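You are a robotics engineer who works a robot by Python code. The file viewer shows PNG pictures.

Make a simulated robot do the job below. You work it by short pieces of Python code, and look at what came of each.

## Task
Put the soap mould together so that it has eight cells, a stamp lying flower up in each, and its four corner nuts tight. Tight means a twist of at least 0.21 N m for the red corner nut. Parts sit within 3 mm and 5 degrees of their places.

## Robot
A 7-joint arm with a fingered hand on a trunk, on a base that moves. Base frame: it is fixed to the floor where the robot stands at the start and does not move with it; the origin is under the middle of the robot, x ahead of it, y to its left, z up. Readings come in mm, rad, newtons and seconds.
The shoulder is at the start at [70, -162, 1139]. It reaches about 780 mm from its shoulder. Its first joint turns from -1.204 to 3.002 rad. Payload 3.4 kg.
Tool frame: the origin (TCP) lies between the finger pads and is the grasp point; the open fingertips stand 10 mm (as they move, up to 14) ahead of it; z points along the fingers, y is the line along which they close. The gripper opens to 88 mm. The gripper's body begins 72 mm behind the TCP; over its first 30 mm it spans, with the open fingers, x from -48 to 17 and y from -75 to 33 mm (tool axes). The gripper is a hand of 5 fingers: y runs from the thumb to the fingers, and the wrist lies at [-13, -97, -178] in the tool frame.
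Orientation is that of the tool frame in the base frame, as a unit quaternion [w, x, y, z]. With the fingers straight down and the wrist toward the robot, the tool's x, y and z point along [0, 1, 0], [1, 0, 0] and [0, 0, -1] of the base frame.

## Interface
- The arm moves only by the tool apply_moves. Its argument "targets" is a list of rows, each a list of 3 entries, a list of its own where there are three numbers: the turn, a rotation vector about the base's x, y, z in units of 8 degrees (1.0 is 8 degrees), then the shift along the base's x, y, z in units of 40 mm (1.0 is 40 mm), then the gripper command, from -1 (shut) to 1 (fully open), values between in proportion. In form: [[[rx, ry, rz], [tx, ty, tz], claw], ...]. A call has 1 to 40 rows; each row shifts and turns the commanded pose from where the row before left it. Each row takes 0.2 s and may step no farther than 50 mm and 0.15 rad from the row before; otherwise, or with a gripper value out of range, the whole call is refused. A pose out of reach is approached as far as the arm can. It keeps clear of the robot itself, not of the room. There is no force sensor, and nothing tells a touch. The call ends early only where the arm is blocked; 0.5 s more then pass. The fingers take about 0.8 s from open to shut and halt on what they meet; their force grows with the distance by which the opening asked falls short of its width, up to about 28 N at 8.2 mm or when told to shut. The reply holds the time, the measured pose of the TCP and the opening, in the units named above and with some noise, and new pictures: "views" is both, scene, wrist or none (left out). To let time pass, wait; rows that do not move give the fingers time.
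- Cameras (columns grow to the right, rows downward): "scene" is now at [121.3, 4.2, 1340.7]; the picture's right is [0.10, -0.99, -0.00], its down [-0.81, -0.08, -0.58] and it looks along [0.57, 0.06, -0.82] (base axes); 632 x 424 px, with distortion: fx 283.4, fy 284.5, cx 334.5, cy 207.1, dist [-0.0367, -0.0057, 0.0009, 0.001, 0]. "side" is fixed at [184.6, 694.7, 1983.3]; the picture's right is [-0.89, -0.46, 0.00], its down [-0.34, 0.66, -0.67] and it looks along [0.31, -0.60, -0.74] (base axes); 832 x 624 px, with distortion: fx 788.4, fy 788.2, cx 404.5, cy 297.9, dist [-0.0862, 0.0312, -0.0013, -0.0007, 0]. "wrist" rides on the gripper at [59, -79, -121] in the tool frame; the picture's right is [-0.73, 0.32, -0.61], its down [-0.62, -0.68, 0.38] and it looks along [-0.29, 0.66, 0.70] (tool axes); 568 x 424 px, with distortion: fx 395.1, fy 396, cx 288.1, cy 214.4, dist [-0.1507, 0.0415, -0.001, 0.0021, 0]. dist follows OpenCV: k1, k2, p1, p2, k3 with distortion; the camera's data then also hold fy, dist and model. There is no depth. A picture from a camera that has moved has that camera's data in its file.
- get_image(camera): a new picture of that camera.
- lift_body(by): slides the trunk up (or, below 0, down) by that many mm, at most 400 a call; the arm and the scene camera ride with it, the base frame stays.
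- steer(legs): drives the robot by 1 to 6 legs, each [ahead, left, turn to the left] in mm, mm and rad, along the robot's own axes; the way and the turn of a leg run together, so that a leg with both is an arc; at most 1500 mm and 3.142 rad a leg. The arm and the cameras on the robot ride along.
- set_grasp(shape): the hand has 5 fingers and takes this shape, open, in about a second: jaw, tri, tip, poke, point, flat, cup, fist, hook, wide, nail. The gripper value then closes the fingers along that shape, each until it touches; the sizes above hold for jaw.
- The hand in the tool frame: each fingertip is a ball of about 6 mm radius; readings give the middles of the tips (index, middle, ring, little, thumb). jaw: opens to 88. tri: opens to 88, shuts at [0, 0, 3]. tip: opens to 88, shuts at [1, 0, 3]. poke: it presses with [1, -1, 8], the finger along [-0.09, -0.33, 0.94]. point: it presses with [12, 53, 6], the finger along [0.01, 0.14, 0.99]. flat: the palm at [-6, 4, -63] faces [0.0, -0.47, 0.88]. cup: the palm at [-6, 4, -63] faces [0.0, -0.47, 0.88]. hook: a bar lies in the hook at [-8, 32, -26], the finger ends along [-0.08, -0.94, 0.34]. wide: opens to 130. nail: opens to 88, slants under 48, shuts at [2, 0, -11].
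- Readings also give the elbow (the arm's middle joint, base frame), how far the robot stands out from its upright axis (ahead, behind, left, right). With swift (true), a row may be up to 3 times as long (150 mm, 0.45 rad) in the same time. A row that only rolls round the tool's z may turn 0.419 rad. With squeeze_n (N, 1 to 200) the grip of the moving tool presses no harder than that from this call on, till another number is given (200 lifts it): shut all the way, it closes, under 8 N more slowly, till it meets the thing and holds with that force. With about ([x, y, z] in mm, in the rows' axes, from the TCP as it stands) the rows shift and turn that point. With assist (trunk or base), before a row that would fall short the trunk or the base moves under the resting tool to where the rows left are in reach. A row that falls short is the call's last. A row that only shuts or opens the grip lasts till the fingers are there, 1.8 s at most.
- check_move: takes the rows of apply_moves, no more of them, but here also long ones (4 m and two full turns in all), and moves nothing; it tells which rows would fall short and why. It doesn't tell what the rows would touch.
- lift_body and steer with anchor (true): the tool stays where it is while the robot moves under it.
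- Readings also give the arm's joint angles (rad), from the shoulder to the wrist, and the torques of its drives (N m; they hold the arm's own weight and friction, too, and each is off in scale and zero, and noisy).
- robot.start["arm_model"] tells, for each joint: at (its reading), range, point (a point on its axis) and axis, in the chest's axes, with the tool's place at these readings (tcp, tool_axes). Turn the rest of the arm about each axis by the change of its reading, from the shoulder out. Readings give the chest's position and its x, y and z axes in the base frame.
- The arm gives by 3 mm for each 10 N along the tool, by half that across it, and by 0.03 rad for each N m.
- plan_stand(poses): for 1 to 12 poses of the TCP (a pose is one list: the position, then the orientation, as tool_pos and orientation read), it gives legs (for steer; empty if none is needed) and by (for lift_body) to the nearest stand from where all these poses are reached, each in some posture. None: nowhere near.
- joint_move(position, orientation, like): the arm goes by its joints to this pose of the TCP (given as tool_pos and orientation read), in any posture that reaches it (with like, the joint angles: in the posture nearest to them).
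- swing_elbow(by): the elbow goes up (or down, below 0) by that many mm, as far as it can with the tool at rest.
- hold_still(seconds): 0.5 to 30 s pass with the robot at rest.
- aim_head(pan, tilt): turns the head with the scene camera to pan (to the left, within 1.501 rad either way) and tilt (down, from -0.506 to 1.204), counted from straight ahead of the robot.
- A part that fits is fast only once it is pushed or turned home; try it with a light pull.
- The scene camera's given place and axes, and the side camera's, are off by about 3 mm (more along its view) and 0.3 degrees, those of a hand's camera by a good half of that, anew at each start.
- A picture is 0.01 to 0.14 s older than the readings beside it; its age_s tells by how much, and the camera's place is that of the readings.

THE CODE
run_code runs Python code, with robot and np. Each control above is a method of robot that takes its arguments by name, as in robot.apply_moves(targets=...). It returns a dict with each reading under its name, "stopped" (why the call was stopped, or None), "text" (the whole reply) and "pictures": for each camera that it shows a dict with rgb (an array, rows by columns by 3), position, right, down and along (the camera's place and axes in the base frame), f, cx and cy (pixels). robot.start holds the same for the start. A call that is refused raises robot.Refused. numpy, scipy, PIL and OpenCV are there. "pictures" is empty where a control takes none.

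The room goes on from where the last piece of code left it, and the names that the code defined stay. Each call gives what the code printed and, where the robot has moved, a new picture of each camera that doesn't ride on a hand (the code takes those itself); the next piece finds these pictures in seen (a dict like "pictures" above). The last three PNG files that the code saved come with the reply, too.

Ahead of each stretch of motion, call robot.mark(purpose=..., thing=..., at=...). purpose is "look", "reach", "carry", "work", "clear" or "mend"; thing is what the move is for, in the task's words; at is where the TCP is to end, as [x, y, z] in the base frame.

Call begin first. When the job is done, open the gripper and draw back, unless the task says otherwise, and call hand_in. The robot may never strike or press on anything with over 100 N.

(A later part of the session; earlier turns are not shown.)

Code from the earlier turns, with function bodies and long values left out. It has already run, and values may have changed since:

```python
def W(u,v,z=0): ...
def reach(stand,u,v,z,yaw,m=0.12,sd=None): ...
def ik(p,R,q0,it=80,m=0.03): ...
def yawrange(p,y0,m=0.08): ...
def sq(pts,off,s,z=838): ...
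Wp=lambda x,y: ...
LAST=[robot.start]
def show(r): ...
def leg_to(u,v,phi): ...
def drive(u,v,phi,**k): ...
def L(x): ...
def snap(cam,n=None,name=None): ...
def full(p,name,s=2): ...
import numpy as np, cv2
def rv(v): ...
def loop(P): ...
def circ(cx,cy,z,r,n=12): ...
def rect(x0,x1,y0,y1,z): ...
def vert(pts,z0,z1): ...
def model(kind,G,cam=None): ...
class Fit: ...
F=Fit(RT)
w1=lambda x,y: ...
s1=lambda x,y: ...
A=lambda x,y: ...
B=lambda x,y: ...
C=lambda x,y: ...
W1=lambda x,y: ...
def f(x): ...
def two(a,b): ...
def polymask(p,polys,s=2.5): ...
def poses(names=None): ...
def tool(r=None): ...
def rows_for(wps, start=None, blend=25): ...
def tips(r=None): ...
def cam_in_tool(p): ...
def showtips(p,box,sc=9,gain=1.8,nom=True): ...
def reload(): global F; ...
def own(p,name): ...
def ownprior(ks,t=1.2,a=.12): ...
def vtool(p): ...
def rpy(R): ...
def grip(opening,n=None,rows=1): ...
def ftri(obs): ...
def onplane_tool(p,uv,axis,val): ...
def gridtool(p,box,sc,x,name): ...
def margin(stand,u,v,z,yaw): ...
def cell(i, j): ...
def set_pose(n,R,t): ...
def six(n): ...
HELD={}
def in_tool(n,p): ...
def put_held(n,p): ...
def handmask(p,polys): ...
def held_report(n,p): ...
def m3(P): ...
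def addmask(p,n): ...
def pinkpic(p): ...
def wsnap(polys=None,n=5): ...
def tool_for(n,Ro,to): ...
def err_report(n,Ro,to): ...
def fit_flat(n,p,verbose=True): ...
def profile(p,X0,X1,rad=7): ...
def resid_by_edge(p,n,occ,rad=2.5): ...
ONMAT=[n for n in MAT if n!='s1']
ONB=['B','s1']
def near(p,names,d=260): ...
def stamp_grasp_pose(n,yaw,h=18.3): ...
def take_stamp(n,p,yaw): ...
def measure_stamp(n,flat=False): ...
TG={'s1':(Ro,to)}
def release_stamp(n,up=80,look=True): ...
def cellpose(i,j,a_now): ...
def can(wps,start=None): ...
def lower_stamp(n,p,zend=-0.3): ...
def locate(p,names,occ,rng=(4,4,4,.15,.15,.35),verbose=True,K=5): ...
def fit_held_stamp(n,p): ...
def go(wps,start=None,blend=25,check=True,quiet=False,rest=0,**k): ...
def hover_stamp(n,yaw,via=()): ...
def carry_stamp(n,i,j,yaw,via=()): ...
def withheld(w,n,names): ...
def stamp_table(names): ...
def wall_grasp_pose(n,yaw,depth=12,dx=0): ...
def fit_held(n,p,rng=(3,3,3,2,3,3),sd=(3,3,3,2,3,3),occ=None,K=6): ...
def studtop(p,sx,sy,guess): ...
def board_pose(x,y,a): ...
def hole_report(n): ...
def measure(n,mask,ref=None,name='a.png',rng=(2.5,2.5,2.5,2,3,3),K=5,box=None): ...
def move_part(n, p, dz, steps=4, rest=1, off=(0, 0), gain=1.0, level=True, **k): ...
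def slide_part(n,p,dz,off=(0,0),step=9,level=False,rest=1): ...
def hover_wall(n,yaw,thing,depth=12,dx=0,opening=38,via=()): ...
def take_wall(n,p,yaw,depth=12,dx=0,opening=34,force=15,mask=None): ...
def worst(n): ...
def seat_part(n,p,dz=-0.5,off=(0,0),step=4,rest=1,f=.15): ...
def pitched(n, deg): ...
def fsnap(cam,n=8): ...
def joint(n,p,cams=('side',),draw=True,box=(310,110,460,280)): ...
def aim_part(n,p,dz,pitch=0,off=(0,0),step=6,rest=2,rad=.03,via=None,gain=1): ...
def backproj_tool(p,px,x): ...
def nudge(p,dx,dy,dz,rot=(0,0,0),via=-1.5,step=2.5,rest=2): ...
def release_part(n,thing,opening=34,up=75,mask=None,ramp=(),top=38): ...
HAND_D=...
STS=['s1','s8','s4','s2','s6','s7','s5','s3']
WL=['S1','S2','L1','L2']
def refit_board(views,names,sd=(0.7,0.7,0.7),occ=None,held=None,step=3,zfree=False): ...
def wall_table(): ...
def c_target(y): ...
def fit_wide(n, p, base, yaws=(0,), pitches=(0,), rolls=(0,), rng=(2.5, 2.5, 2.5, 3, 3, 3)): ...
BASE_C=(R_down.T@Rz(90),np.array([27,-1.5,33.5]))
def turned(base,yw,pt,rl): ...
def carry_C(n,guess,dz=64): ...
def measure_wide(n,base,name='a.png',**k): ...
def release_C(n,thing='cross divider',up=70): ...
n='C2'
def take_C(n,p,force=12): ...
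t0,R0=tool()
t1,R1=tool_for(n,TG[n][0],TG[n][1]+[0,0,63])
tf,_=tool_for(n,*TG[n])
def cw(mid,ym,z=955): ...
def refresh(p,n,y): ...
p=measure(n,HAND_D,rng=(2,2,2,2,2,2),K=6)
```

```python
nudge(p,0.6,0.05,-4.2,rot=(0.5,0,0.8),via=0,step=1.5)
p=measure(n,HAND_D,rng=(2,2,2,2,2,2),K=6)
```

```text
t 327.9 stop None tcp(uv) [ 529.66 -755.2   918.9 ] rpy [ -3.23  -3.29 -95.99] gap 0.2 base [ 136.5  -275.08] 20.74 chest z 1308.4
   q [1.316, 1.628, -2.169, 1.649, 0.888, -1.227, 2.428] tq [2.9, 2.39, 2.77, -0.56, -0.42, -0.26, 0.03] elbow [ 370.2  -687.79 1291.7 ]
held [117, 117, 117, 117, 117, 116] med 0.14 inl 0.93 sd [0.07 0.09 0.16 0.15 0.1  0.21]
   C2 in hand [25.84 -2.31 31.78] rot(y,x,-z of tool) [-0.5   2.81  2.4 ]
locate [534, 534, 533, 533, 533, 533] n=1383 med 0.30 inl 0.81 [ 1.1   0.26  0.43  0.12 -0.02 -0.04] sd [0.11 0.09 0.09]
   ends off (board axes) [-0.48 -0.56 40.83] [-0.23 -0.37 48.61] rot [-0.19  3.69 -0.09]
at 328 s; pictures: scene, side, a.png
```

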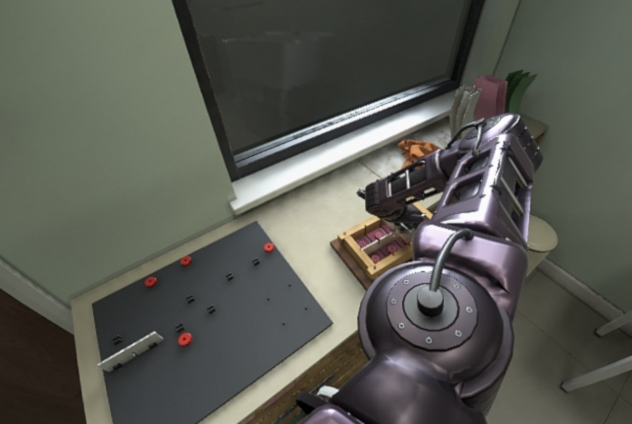

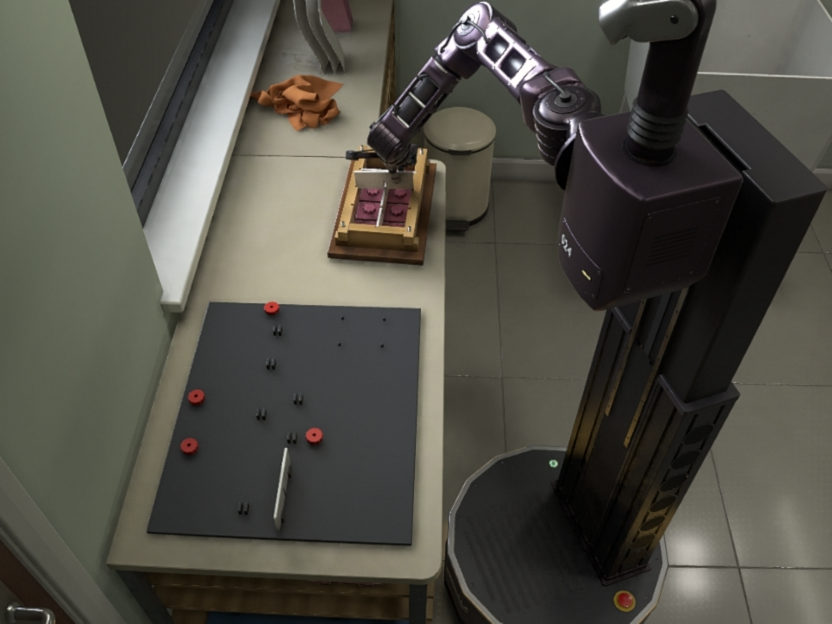

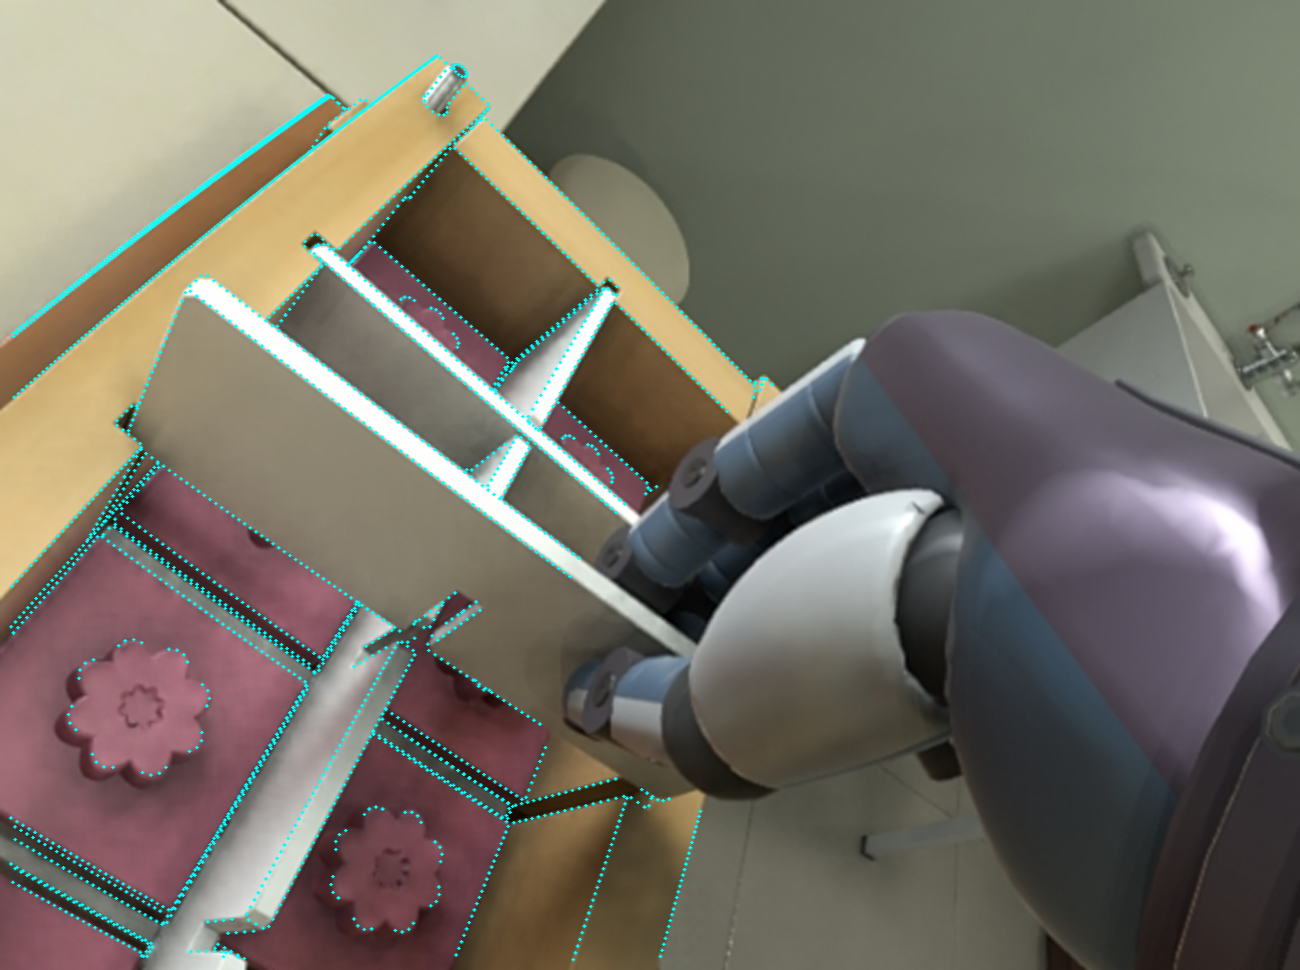

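```python
nudge(p,-0.3,0.25,-9.5,rot=(0,-1.5,0),via=-2.5,step=2.5)
p=measure(n,HAND_D,rng=(2,2,2,2,2,2),K=6)
```

```text
t 329.6 stop None tcp(uv) [ 527.08 -753.88  910.3 ] rpy [ -1.84  -3.29 -95.8 ] gap 0.2 base [ 136.5  -275.08] 20.74 chest z 1308.4
   q [1.292, 1.613, -2.192, 1.651, 0.855, -1.185, 2.492] tq [2.42, 2.39, 2.6, -0.65, -0.41, -0.29, 0.03] elbow [ 372.26 -684.56 1290.8 ]
held [111, 110, 110, 110, 110, 110] med 0.17 inl 0.97 sd [0.07 0.09 0.16 0.16 0.11 0.23]
   C2 in hand [26.92 -2.08 31.38] rot(y,x,-z of tool) [0.65 3.09 2.34]
locate [523, 523, 522, 522, 522, 521] n=1414 med 0.29 inl 0.79 [-0.26  0.2   0.11  0.07 -0.11  0.07] sd [0.1  0.08 0.09]
   ends off (board axes) [ 0.2   0.17 35.35] [ 0.23 -0.46 37.52] rot [-0.15  1.03  0.3 ]
at 330 s; pictures: scene, side, a.png
```

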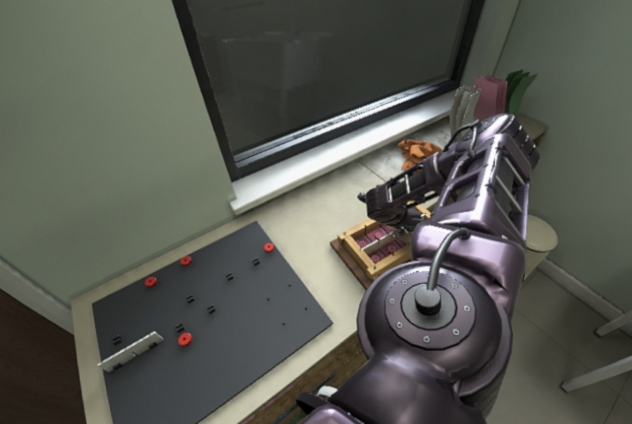

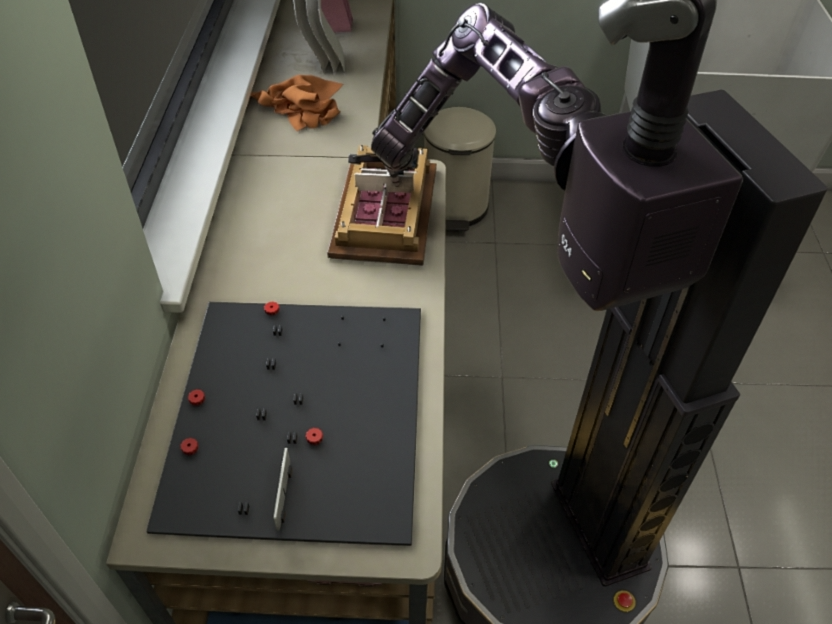

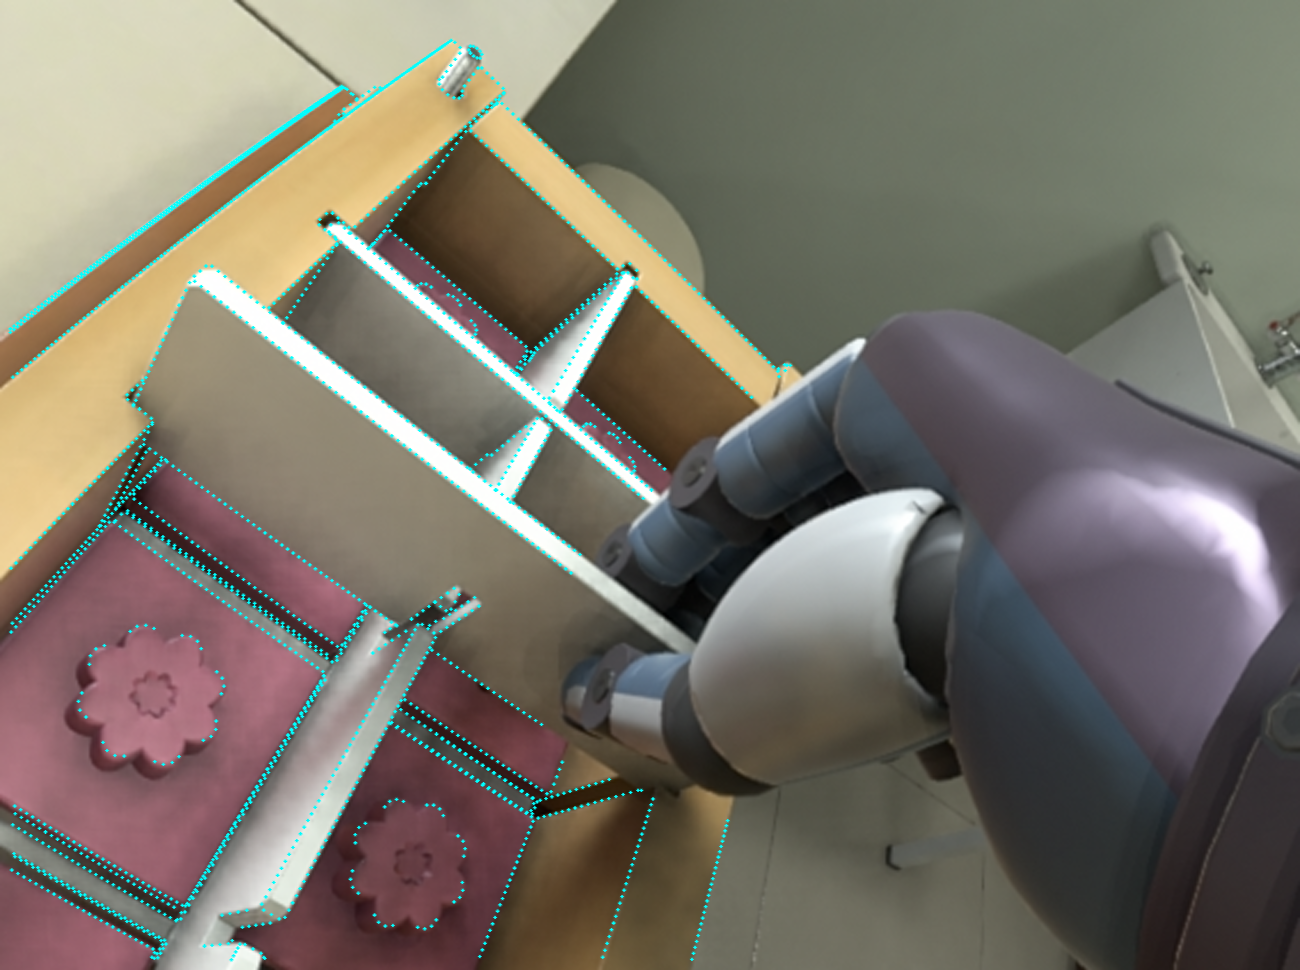

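```python
nudge(p,-0.6,0.2,-26,rot=(0,-0.9,-0.5),via=-9,step=4)
p=measure(n,HAND_D,rng=(2,2,2,2,2,2),K=6)
```

```text
t 331.9 stop None tcp(uv) [ 527.61 -753.68  885.6 ] rpy [ -1.11  -3.18 -96.07] gap 0.2 base [ 136.5  -275.08] 20.74 chest z 1308.4
   q [1.229, 1.532, -2.234, 1.583, 0.866, -1.096, 2.581] tq [2.89, 2.7, 2.06, -0.49, -0.24, -0.24, 0.02] elbow [ 391.   -675.67 1280.1 ]
held [97, 97, 96, 95, 95, 94] med 0.09 inl 0.94 sd [0.11 0.15 0.26 0.2  0.12 0.3 ]
   C2 in hand [25.49 -1.68 31.72] rot(y,x,-z of tool) [-0.73  2.47  2.26]
locate [472, 472, 472, 472, 471, 259] n=1379 med 0.30 inl 0.75 [ 1.47 -0.5  -0.37 -0.04  0.07  0.07] sd [0.08 0.07 0.07]
   ends off (board axes) [-0.81 -0.24  8.88] [-0.75  0.46 12.64] rot [-0.7   1.78 -0.32]
at 332 s; pictures: scene, side, a.png
```

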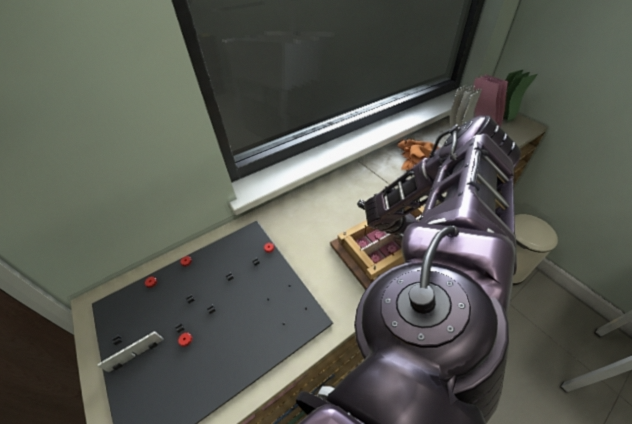

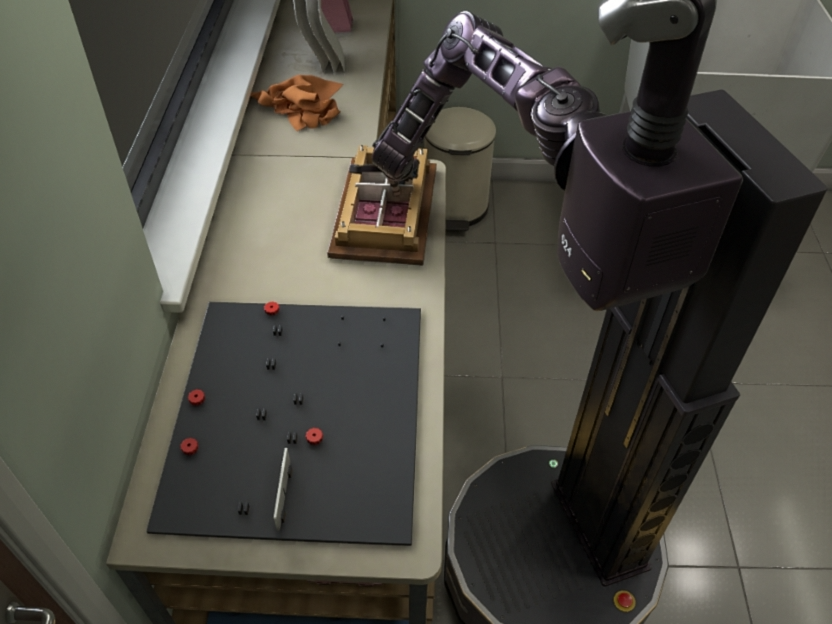

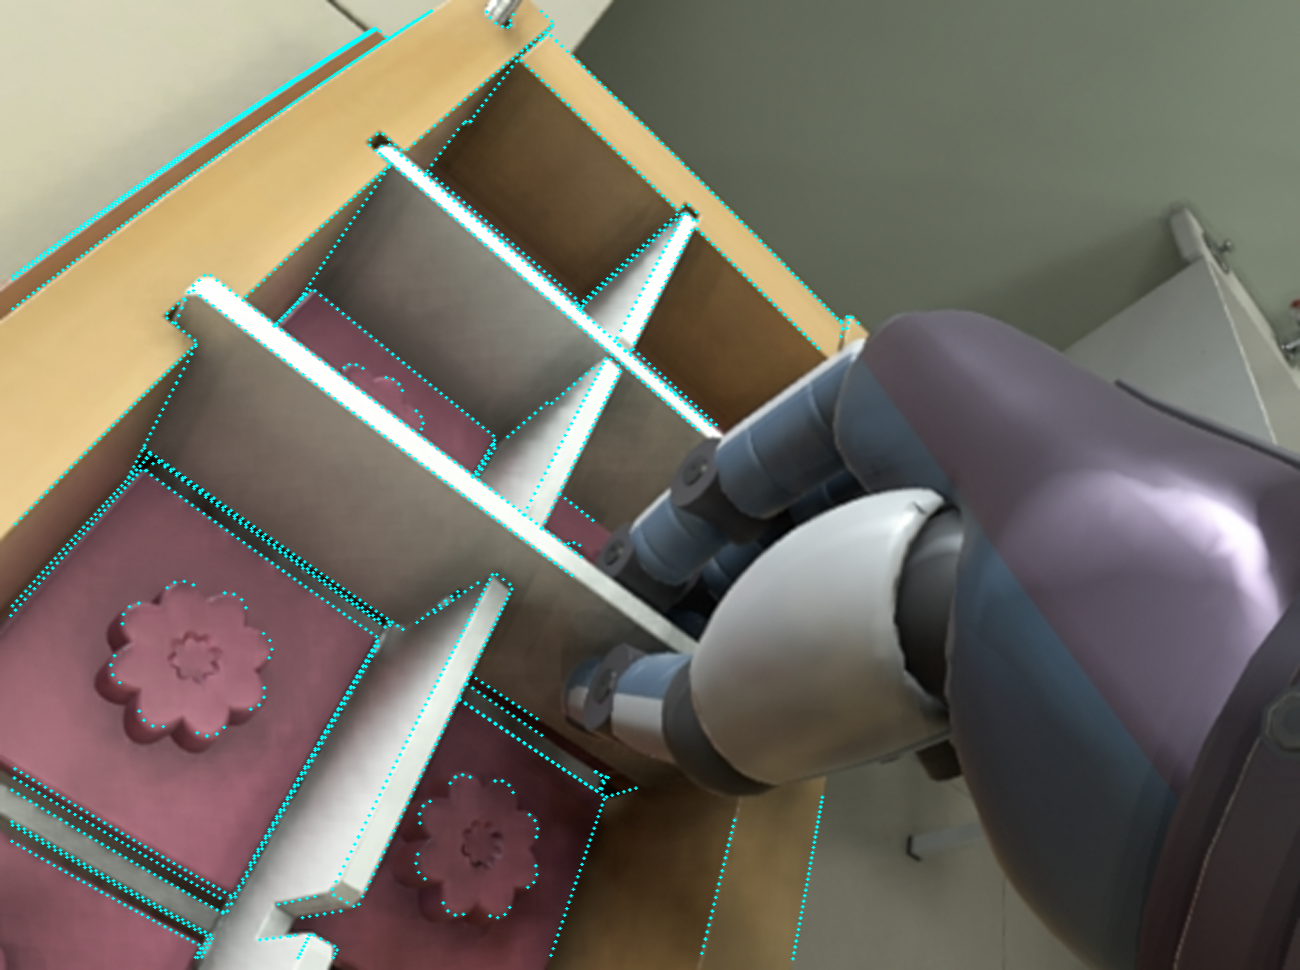

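```python
nudge(p,0,0,-11.4,rot=(0.3,-1.0,0),via=-4,step=3)
p=wsnap(HAND_D); put_held(n,p); locate(p,ONB,ONB+[n]); put_held(n,p); k6=six(n)
F.solve([(p,[n],ONB+[n])],k6,rads=(3,2,1.3),prior={k:(F.G[k],s) for k,s in zip(k6,(1,.5,2,.3,.5,1))},step=2); hole_report(n); F.draw(p,ONB+[n],'a.png',occ=ONB+[n],gain=1.15);
```

```text
t 333.6 stop None tcp(uv) [ 527.57 -754.    873.2 ] rpy [ -0.02  -3.01 -96.68] gap 0.2 base [ 136.5  -275.08] 20.74 chest z 1304.2
   q [1.22, 1.513, -2.262, 1.567, 0.857, -1.061, 2.63] tq [3.23, 2.6, 1.82, -0.11, -0.07, -0.19, 0.02] elbow [ 398.9  -674.84 1275.1 ]
locate [446, 446, 446, 446, 445] n=1310 med 0.33 inl 0.73 [-0.36  0.57  0.53  0.03 -0.05  0.09] sd [0.08 0.06 0.06]
   wrist 219 med|r| 0.07 inl 0.96
   ends off (board axes) [ 0.11 -1.21  0.31] [0.1  0.22 0.46] rot [-1.03  0.07 -0.68]
at 334 s; pictures: scene, side, a.png
```

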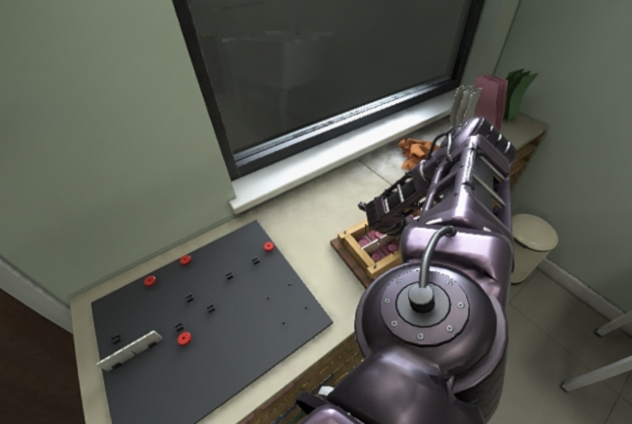

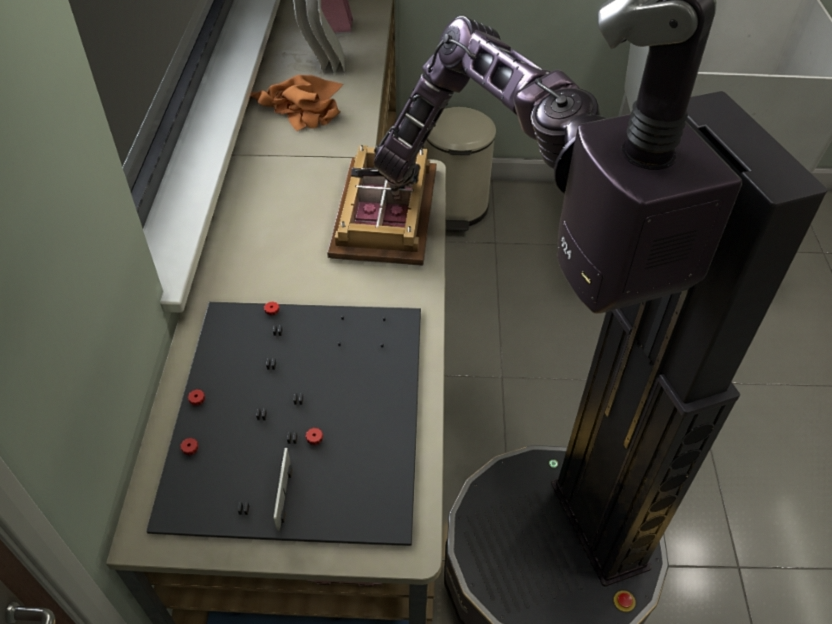

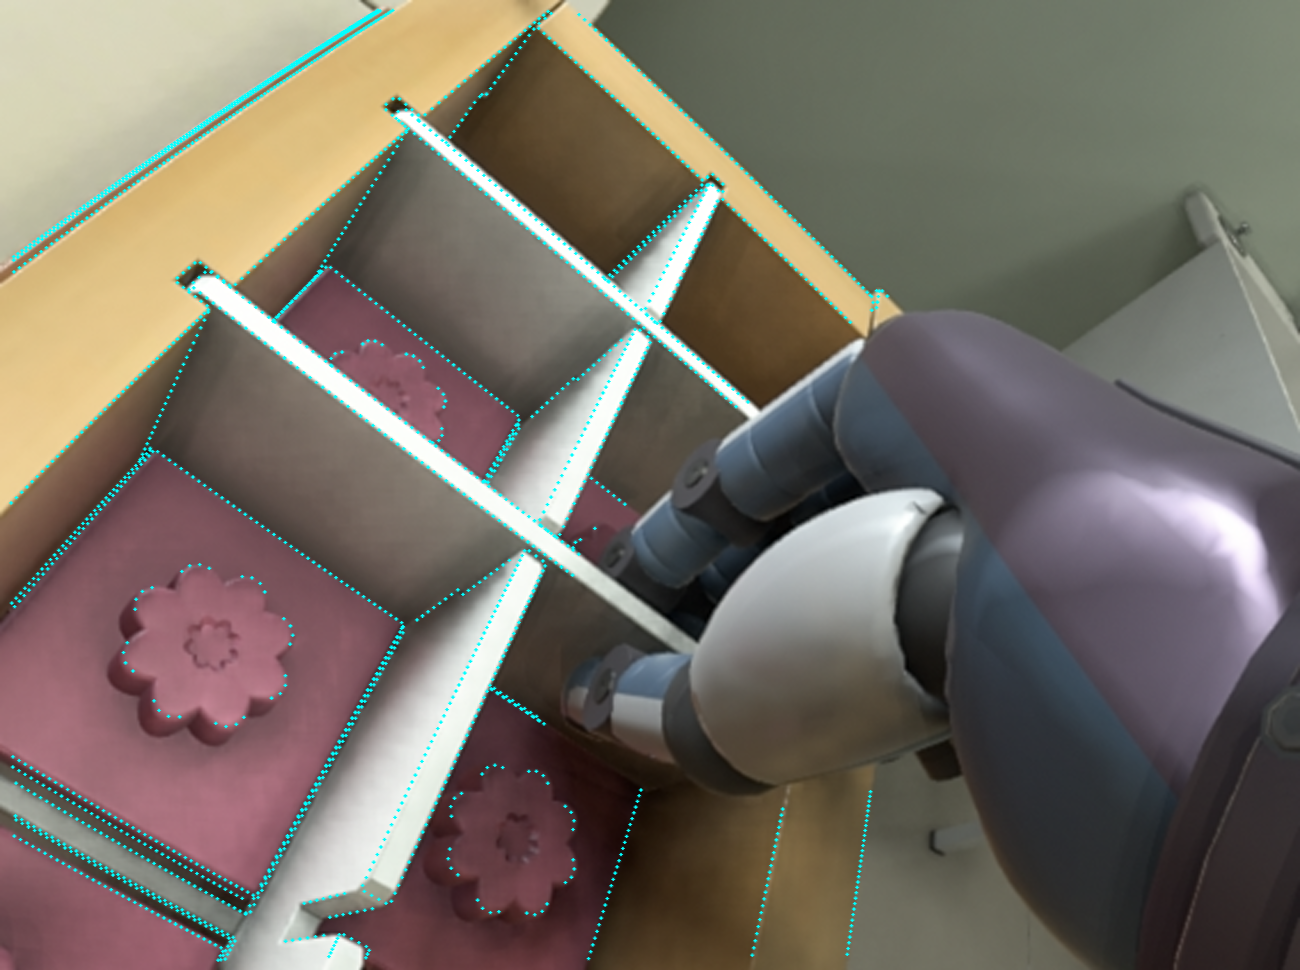

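```python
p=release_C(n)
n='C1'; TG[n]=c_target(60)
tg,Rg=wall_grasp_pose(n,0,11,27)
for dxx in (27,-27):
    HELD[n]=turned((BASE_C[0],np.array([dxx,-1.5,33.5])),4,-1,1); tg,Rg=wall_grasp_pose(n,0,11,dxx)
    t1,R1=tool_for(n,TG[n][0],TG[n][1]+[0,0,63]); tf,_=tool_for(n,*TG[n])
    print(dxx,[margin((136.5,-275,20.7,168),*t1,rpy(R1)[2]),margin((136.5,-275,20.7,168),*tf,rpy(R1)[2])])
    pre=[(np.r_[660,-480,955],-40,22),(tg+[0,0,90],Rg,22),(tg,Rg,22)]
    print('  ',can(pre)[:150])
    for mid,ym in [((690,-480),-35),((660,-560),-48)]:
        print('  ',mid,can(pre+[(tg+[0,0,70],Rg,None),(np.r_[mid,958],ym,None),(np.r_[t1[:2]+[20,5],955],R1,None),(t1,R1,None),(tf,R1,None)])[:150])
```

```text
t 336.8 stop None tcp(uv) [ 527.8  -752.34  942.8 ] rpy [  0.11  -2.92 -96.69] gap 20.0 base [ 136.5  -275.08] 20.74 chest z 1304.1
   q [1.321, 1.73, -2.075, 1.765, 0.834, -1.295, 2.435] tq [1.73, 1.69, 3.0, -0.47, -0.46, -0.19, 0.07] elbow [ 341.98 -695.22 1297.2 ]
locate [522, 521, 520, 520, 520] n=1315 med 0.26 inl 0.83 [-0.17  0.32 -0.51  0.12 -0.02  0.03] sd [0.14 0.13 0.12]
   wrist 238 med|r| 0.08 inl 0.97
   ends off (board axes) [ 0.81 -0.29  0.51] [ 0.81  0.16 -0.67] rot [ 0.04 -0.56 -0.22]
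target -0.8722924747671514 60.13551278663107 0.6096183771596639
27 [0.25, 0.25]
   every row is in reach
   (690, -480) would fall short: row 19, 20 (row 19: joint 3, 6 at its end (1 is at the shoulder); short by 37.0 mm and 0.175 rad; another posture of the arm reaches
   (660, -560) every row is in reach
-27 [0.15, 0.25]
   every row is in reach
   (690, -480) every row is in reach
   (660, -560) every row is in reach
at 337 s; pictures: scene, side, b.png
```

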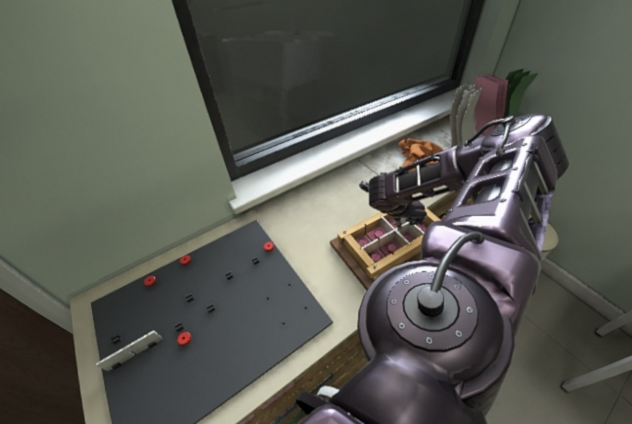

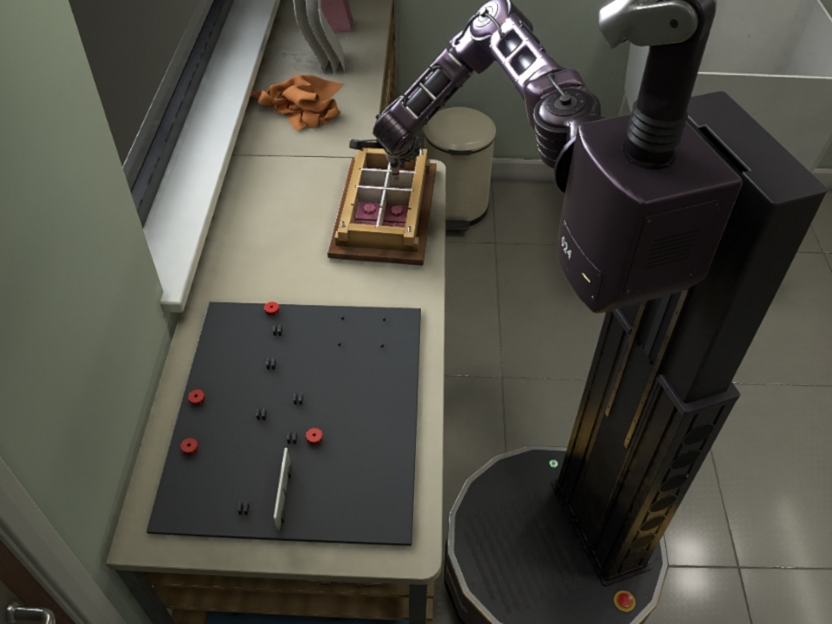

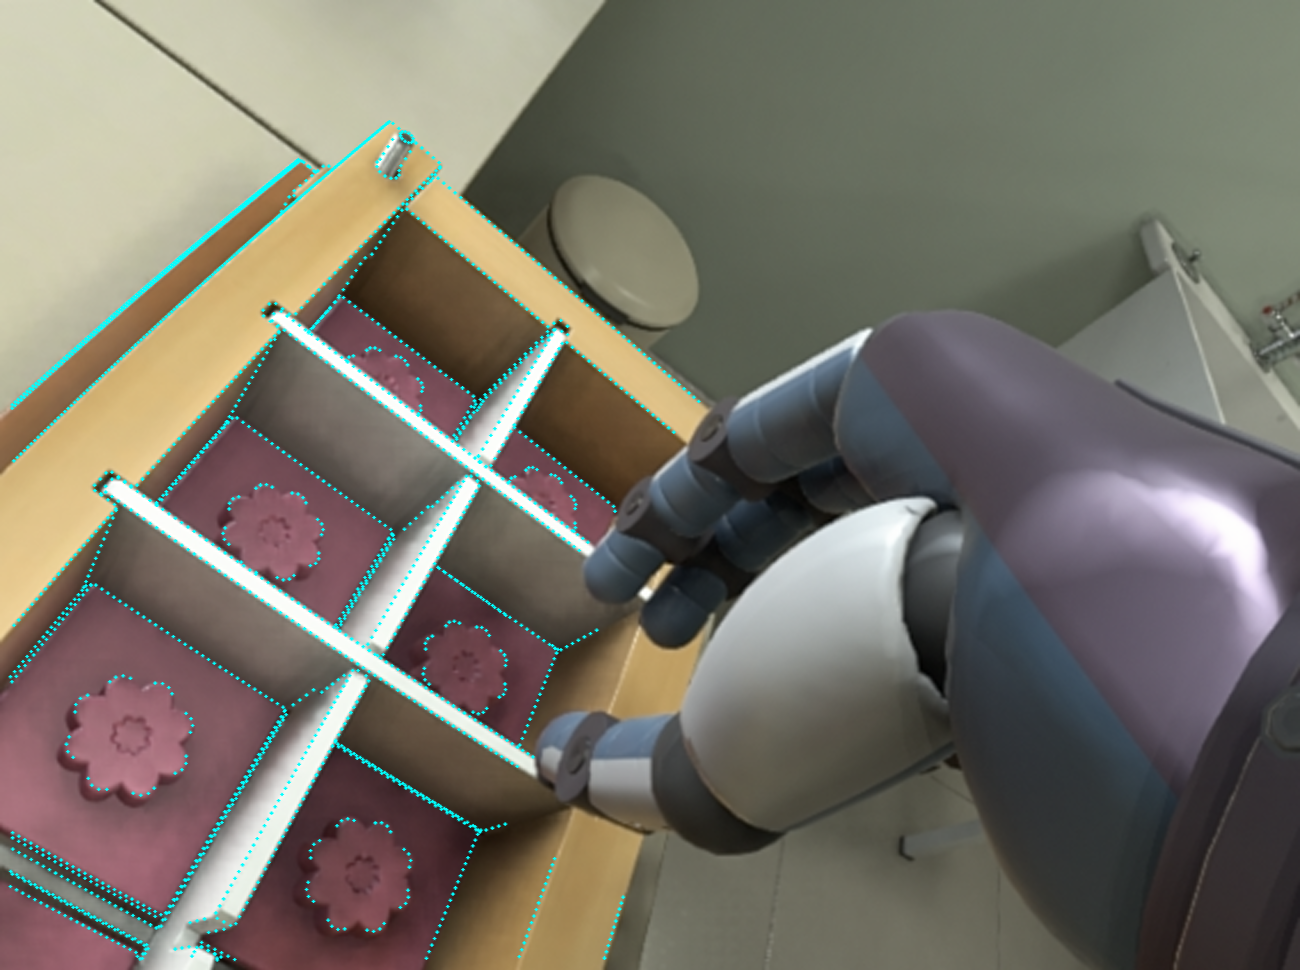

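```python
BASE_C2=(BASE_C[0],np.array([-27,-1.5,33.0]))
p=hover_wall(n,0,'cross divider',depth=11,dx=-27,opening=22,via=[(np.r_[660,-480,955],-40,22)])
print(vtool(p)[0]-wall_grasp_pose(n,0,11,-27)[0])
```

```text
t 342.4 stop None tcp(uv) [685.7  -29.12 902.2 ] rpy [ 0.25  0.03 -0.51] gap 20.1 base [ 136.5  -275.08] 20.74 chest z 1302.5
   q [1.299, -0.031, -2.021, 0.958, 0.848, -1.073, 1.787] tq [13.93, -0.54, 2.78, -0.39, -0.68, -0.05, 0.04] elbow [ 518.51 -259.67 1207.1 ]
locate [91, 91, 89] n=289 med 0.12 inl 0.93 [ 0.47 -2.02  0.6  -0.02 -0.04  0.01] sd [0.12 0.27 0.3 ]
C1 refit [ 0.02 -0.11  0.  ] 89.60822239409966
[ 2.02 -1.17 40.35]
at 342 s; pictures: scene, side, c.png
```

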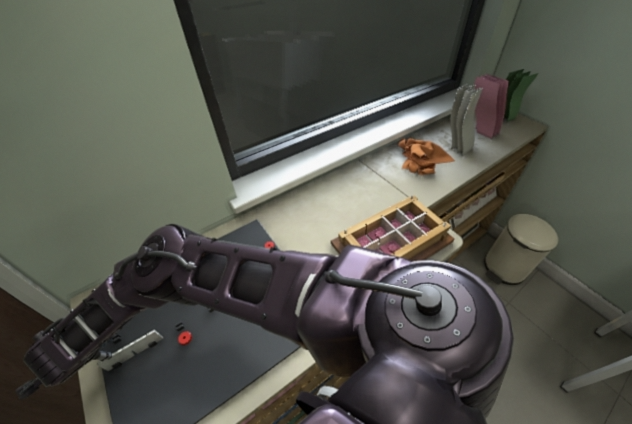

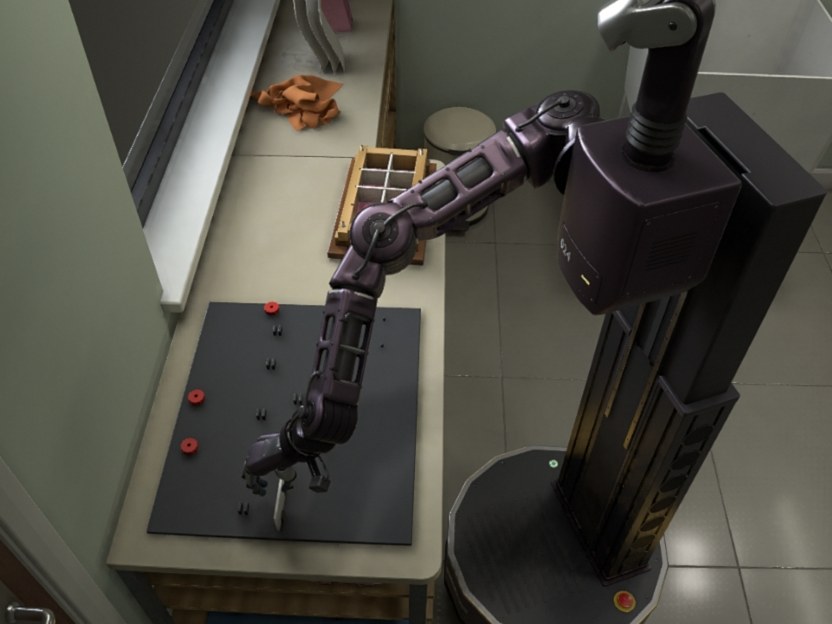

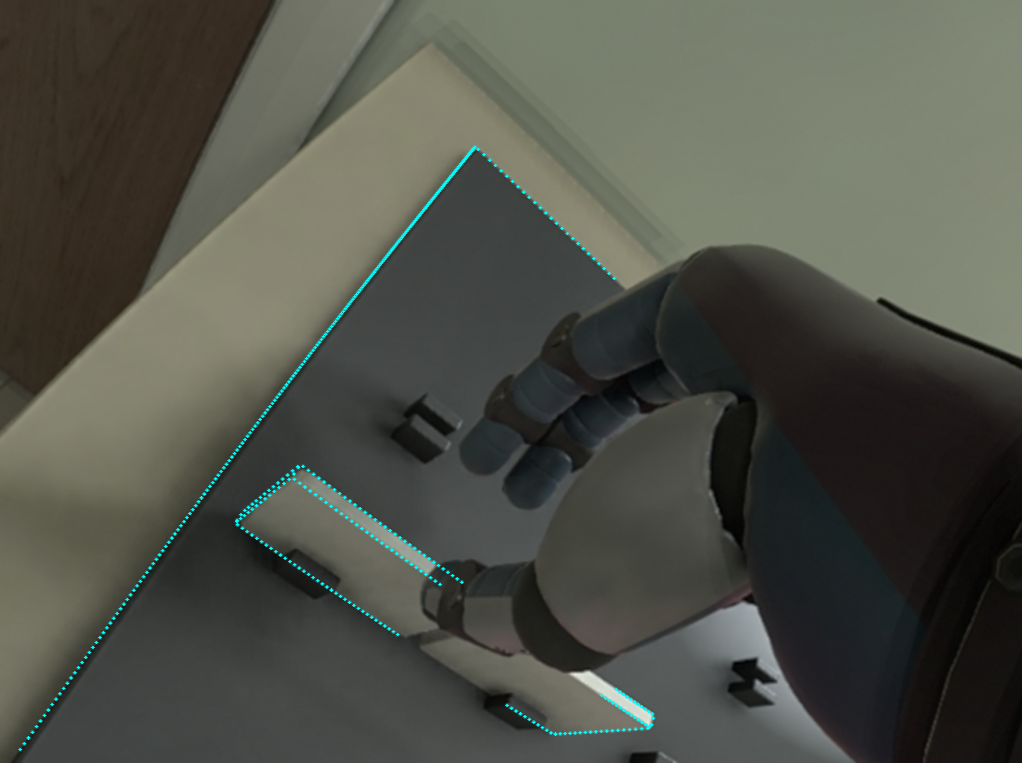

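```python
t,R=wall_grasp_pose(n,0,11,-27)
go([(t+[0,0,18],R,21,20),(t,R,21,12)],start=vtool(p),quiet=True)
r=grip(0,12); p=wsnap(HAND_D); ONMAT.remove(n); F.on[n]='zb'
fit_wide(n,p,BASE_C2,rolls=(-5,0,5)); F.draw(p,[n],'c.png',occ=[n],gain=1.3,sc=1.8)
HELD[n]=turned(HELD[n],4,3,0)
t0,R0=tool(); t1,R1=tool_for(n,TG[n][0],TG[n][1]+[0,0,64]); tf,_=tool_for(n,*TG[n]); print(t1,rpy(R1))
for mid,ym in [((690,-520),-35),((660,-560),-48),((680,-560),-55)]:
    w=cw(mid,ym,960); print(mid,ym,can(w)[:120],'|',can(w+[(tf,R1,None,15)])[:120],len(rows_for(w)[0]))
```

```text
t 345.1 stop None tcp(uv) [682.98 -29.51 861.4 ] rpy [-0.16  0.04 -0.03] gap 0.0 base [ 136.5  -275.08] 20.74 chest z 1305.7
   q [1.126, -0.082, -1.868, 0.752, 0.681, -1.026, 1.679] tq [12.32, -1.7, 2.27, 0.35, -0.52, -0.05, 0.03] elbow [ 494.94 -254.82 1164.4 ]
   tips [[7.3, 2.7, 3.1], [-7.1, 4.0, 2.4]] [-0.4, -8.2, 2.6]
   starts [101, 100, 94]
held [101, 101] med 0.07 inl 0.90 sd [0.15 0.16 0.32 0.12 0.13 0.18]
   C1 in hand [-28.    -0.99  33.29] rot(y,x,-z of tool) [-0.08 -1.55  0.27]
[ 586.36 -700.55  939.21] [ -3.03   1.45 -97.98]
(690, -520) -35 every row is in reach | every row is in reach 28
(660, -560) -48 every row is in reach | every row is in reach 27
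(680, -560) -55 every row is in reach | every row is in reach 26
at 345 s; pictures: scene, side, c.png
```

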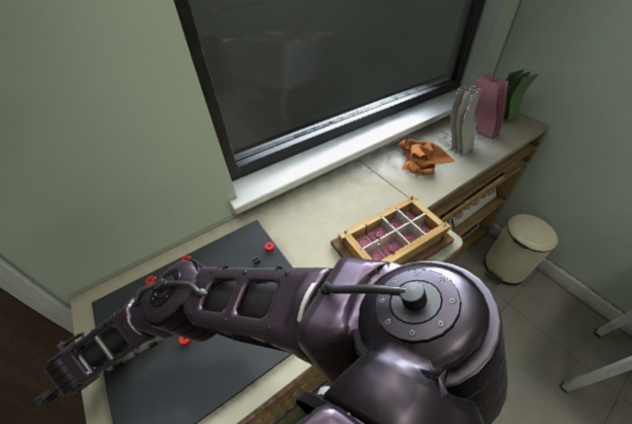

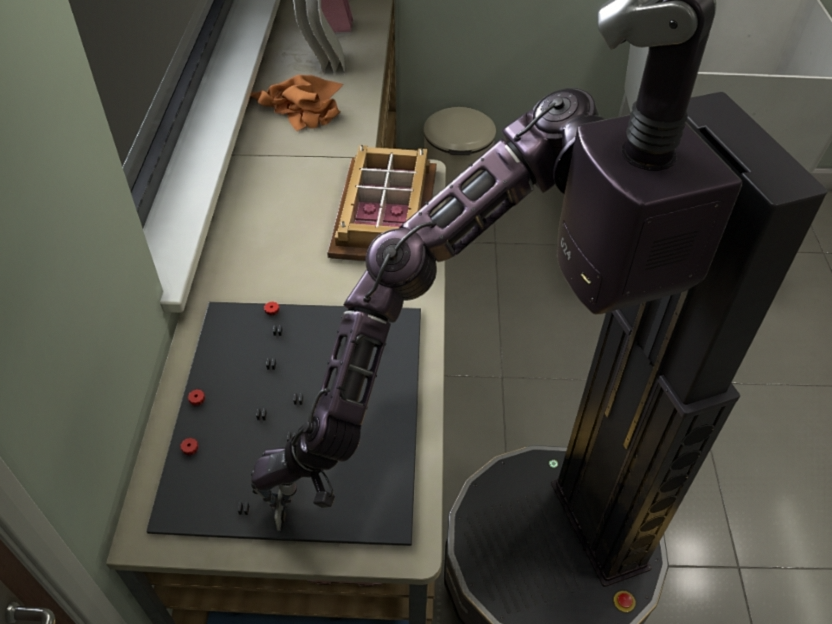

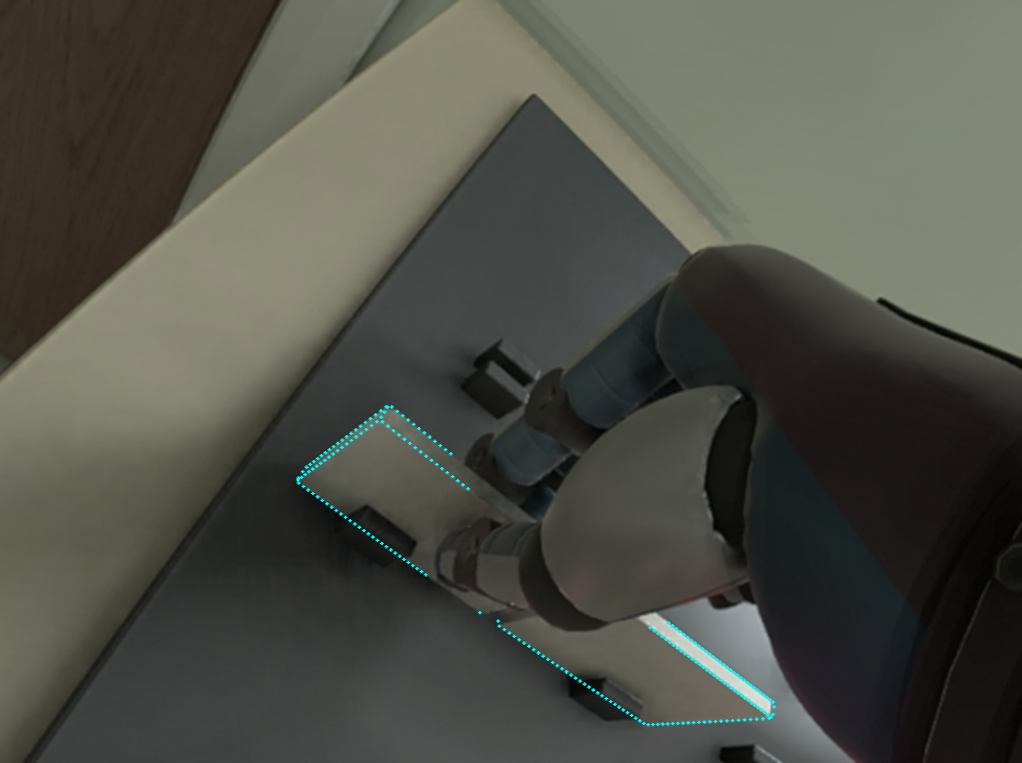

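```python
robot.mark(purpose='carry',thing='cross divider',at=L(W(*tf)))
go(cw((680,-560),-55,962),blend=25,rest=2); print(LAST[0]['fingertips'])
p=measure_wide(n,BASE_C2,yaws=(1,6,11),pitches=(0,5,10),rolls=(-4,0,4))
```

```text
t 351.5 stop None tcp(uv) [ 585.37 -699.46  939.9 ] rpy [ -3.15   1.4  -97.99] gap 0.0 base [ 136.5  -275.08] 20.74 chest z 1304.6
   q [1.534, 1.525, -2.213, 1.628, 1.04, -1.353, 2.388] tq [4.52, -0.04, 3.22, -0.3, -0.36, -0.23, 0.03] elbow [ 400.26 -670.29 1288.1 ]
[[8.6, 2.4, 3.4], [-8.4, 4.6, 3.3], [-20.9, -3.9, -55.3], [-30.9, -5.3, -58.7], [-0.4, -7.3, 3.6]]
   starts [135, 134, 134, 134, 134, 134, 134, 134, 134, 134, 134, 127, 124, 95, 74, 71, 60, 60, 59, 59, 59, 58, 57, 49, 29, 25, 23]
held [135, 135] med 0.11 inl 0.98 sd [0.16 0.12 0.29 0.07 0.1  0.12]
   C1 in hand [-26.71   2.14  33.62] rot(y,x,-z of tool) [1.44 0.58 8.14]
locate [521, 520, 520, 520, 520] n=1236 med 0.21 inl 0.81 [ 0.84 -0.04 -0.6   0.02  0.01  0.06] sd [0.12 0.1  0.13]
   ends off (board axes) [-2.15  2.57 64.29] [-1.77 -5.37 67.02] rot [2.16 1.39 3.75]
at 351 s; pictures: scene, side, a.png
```

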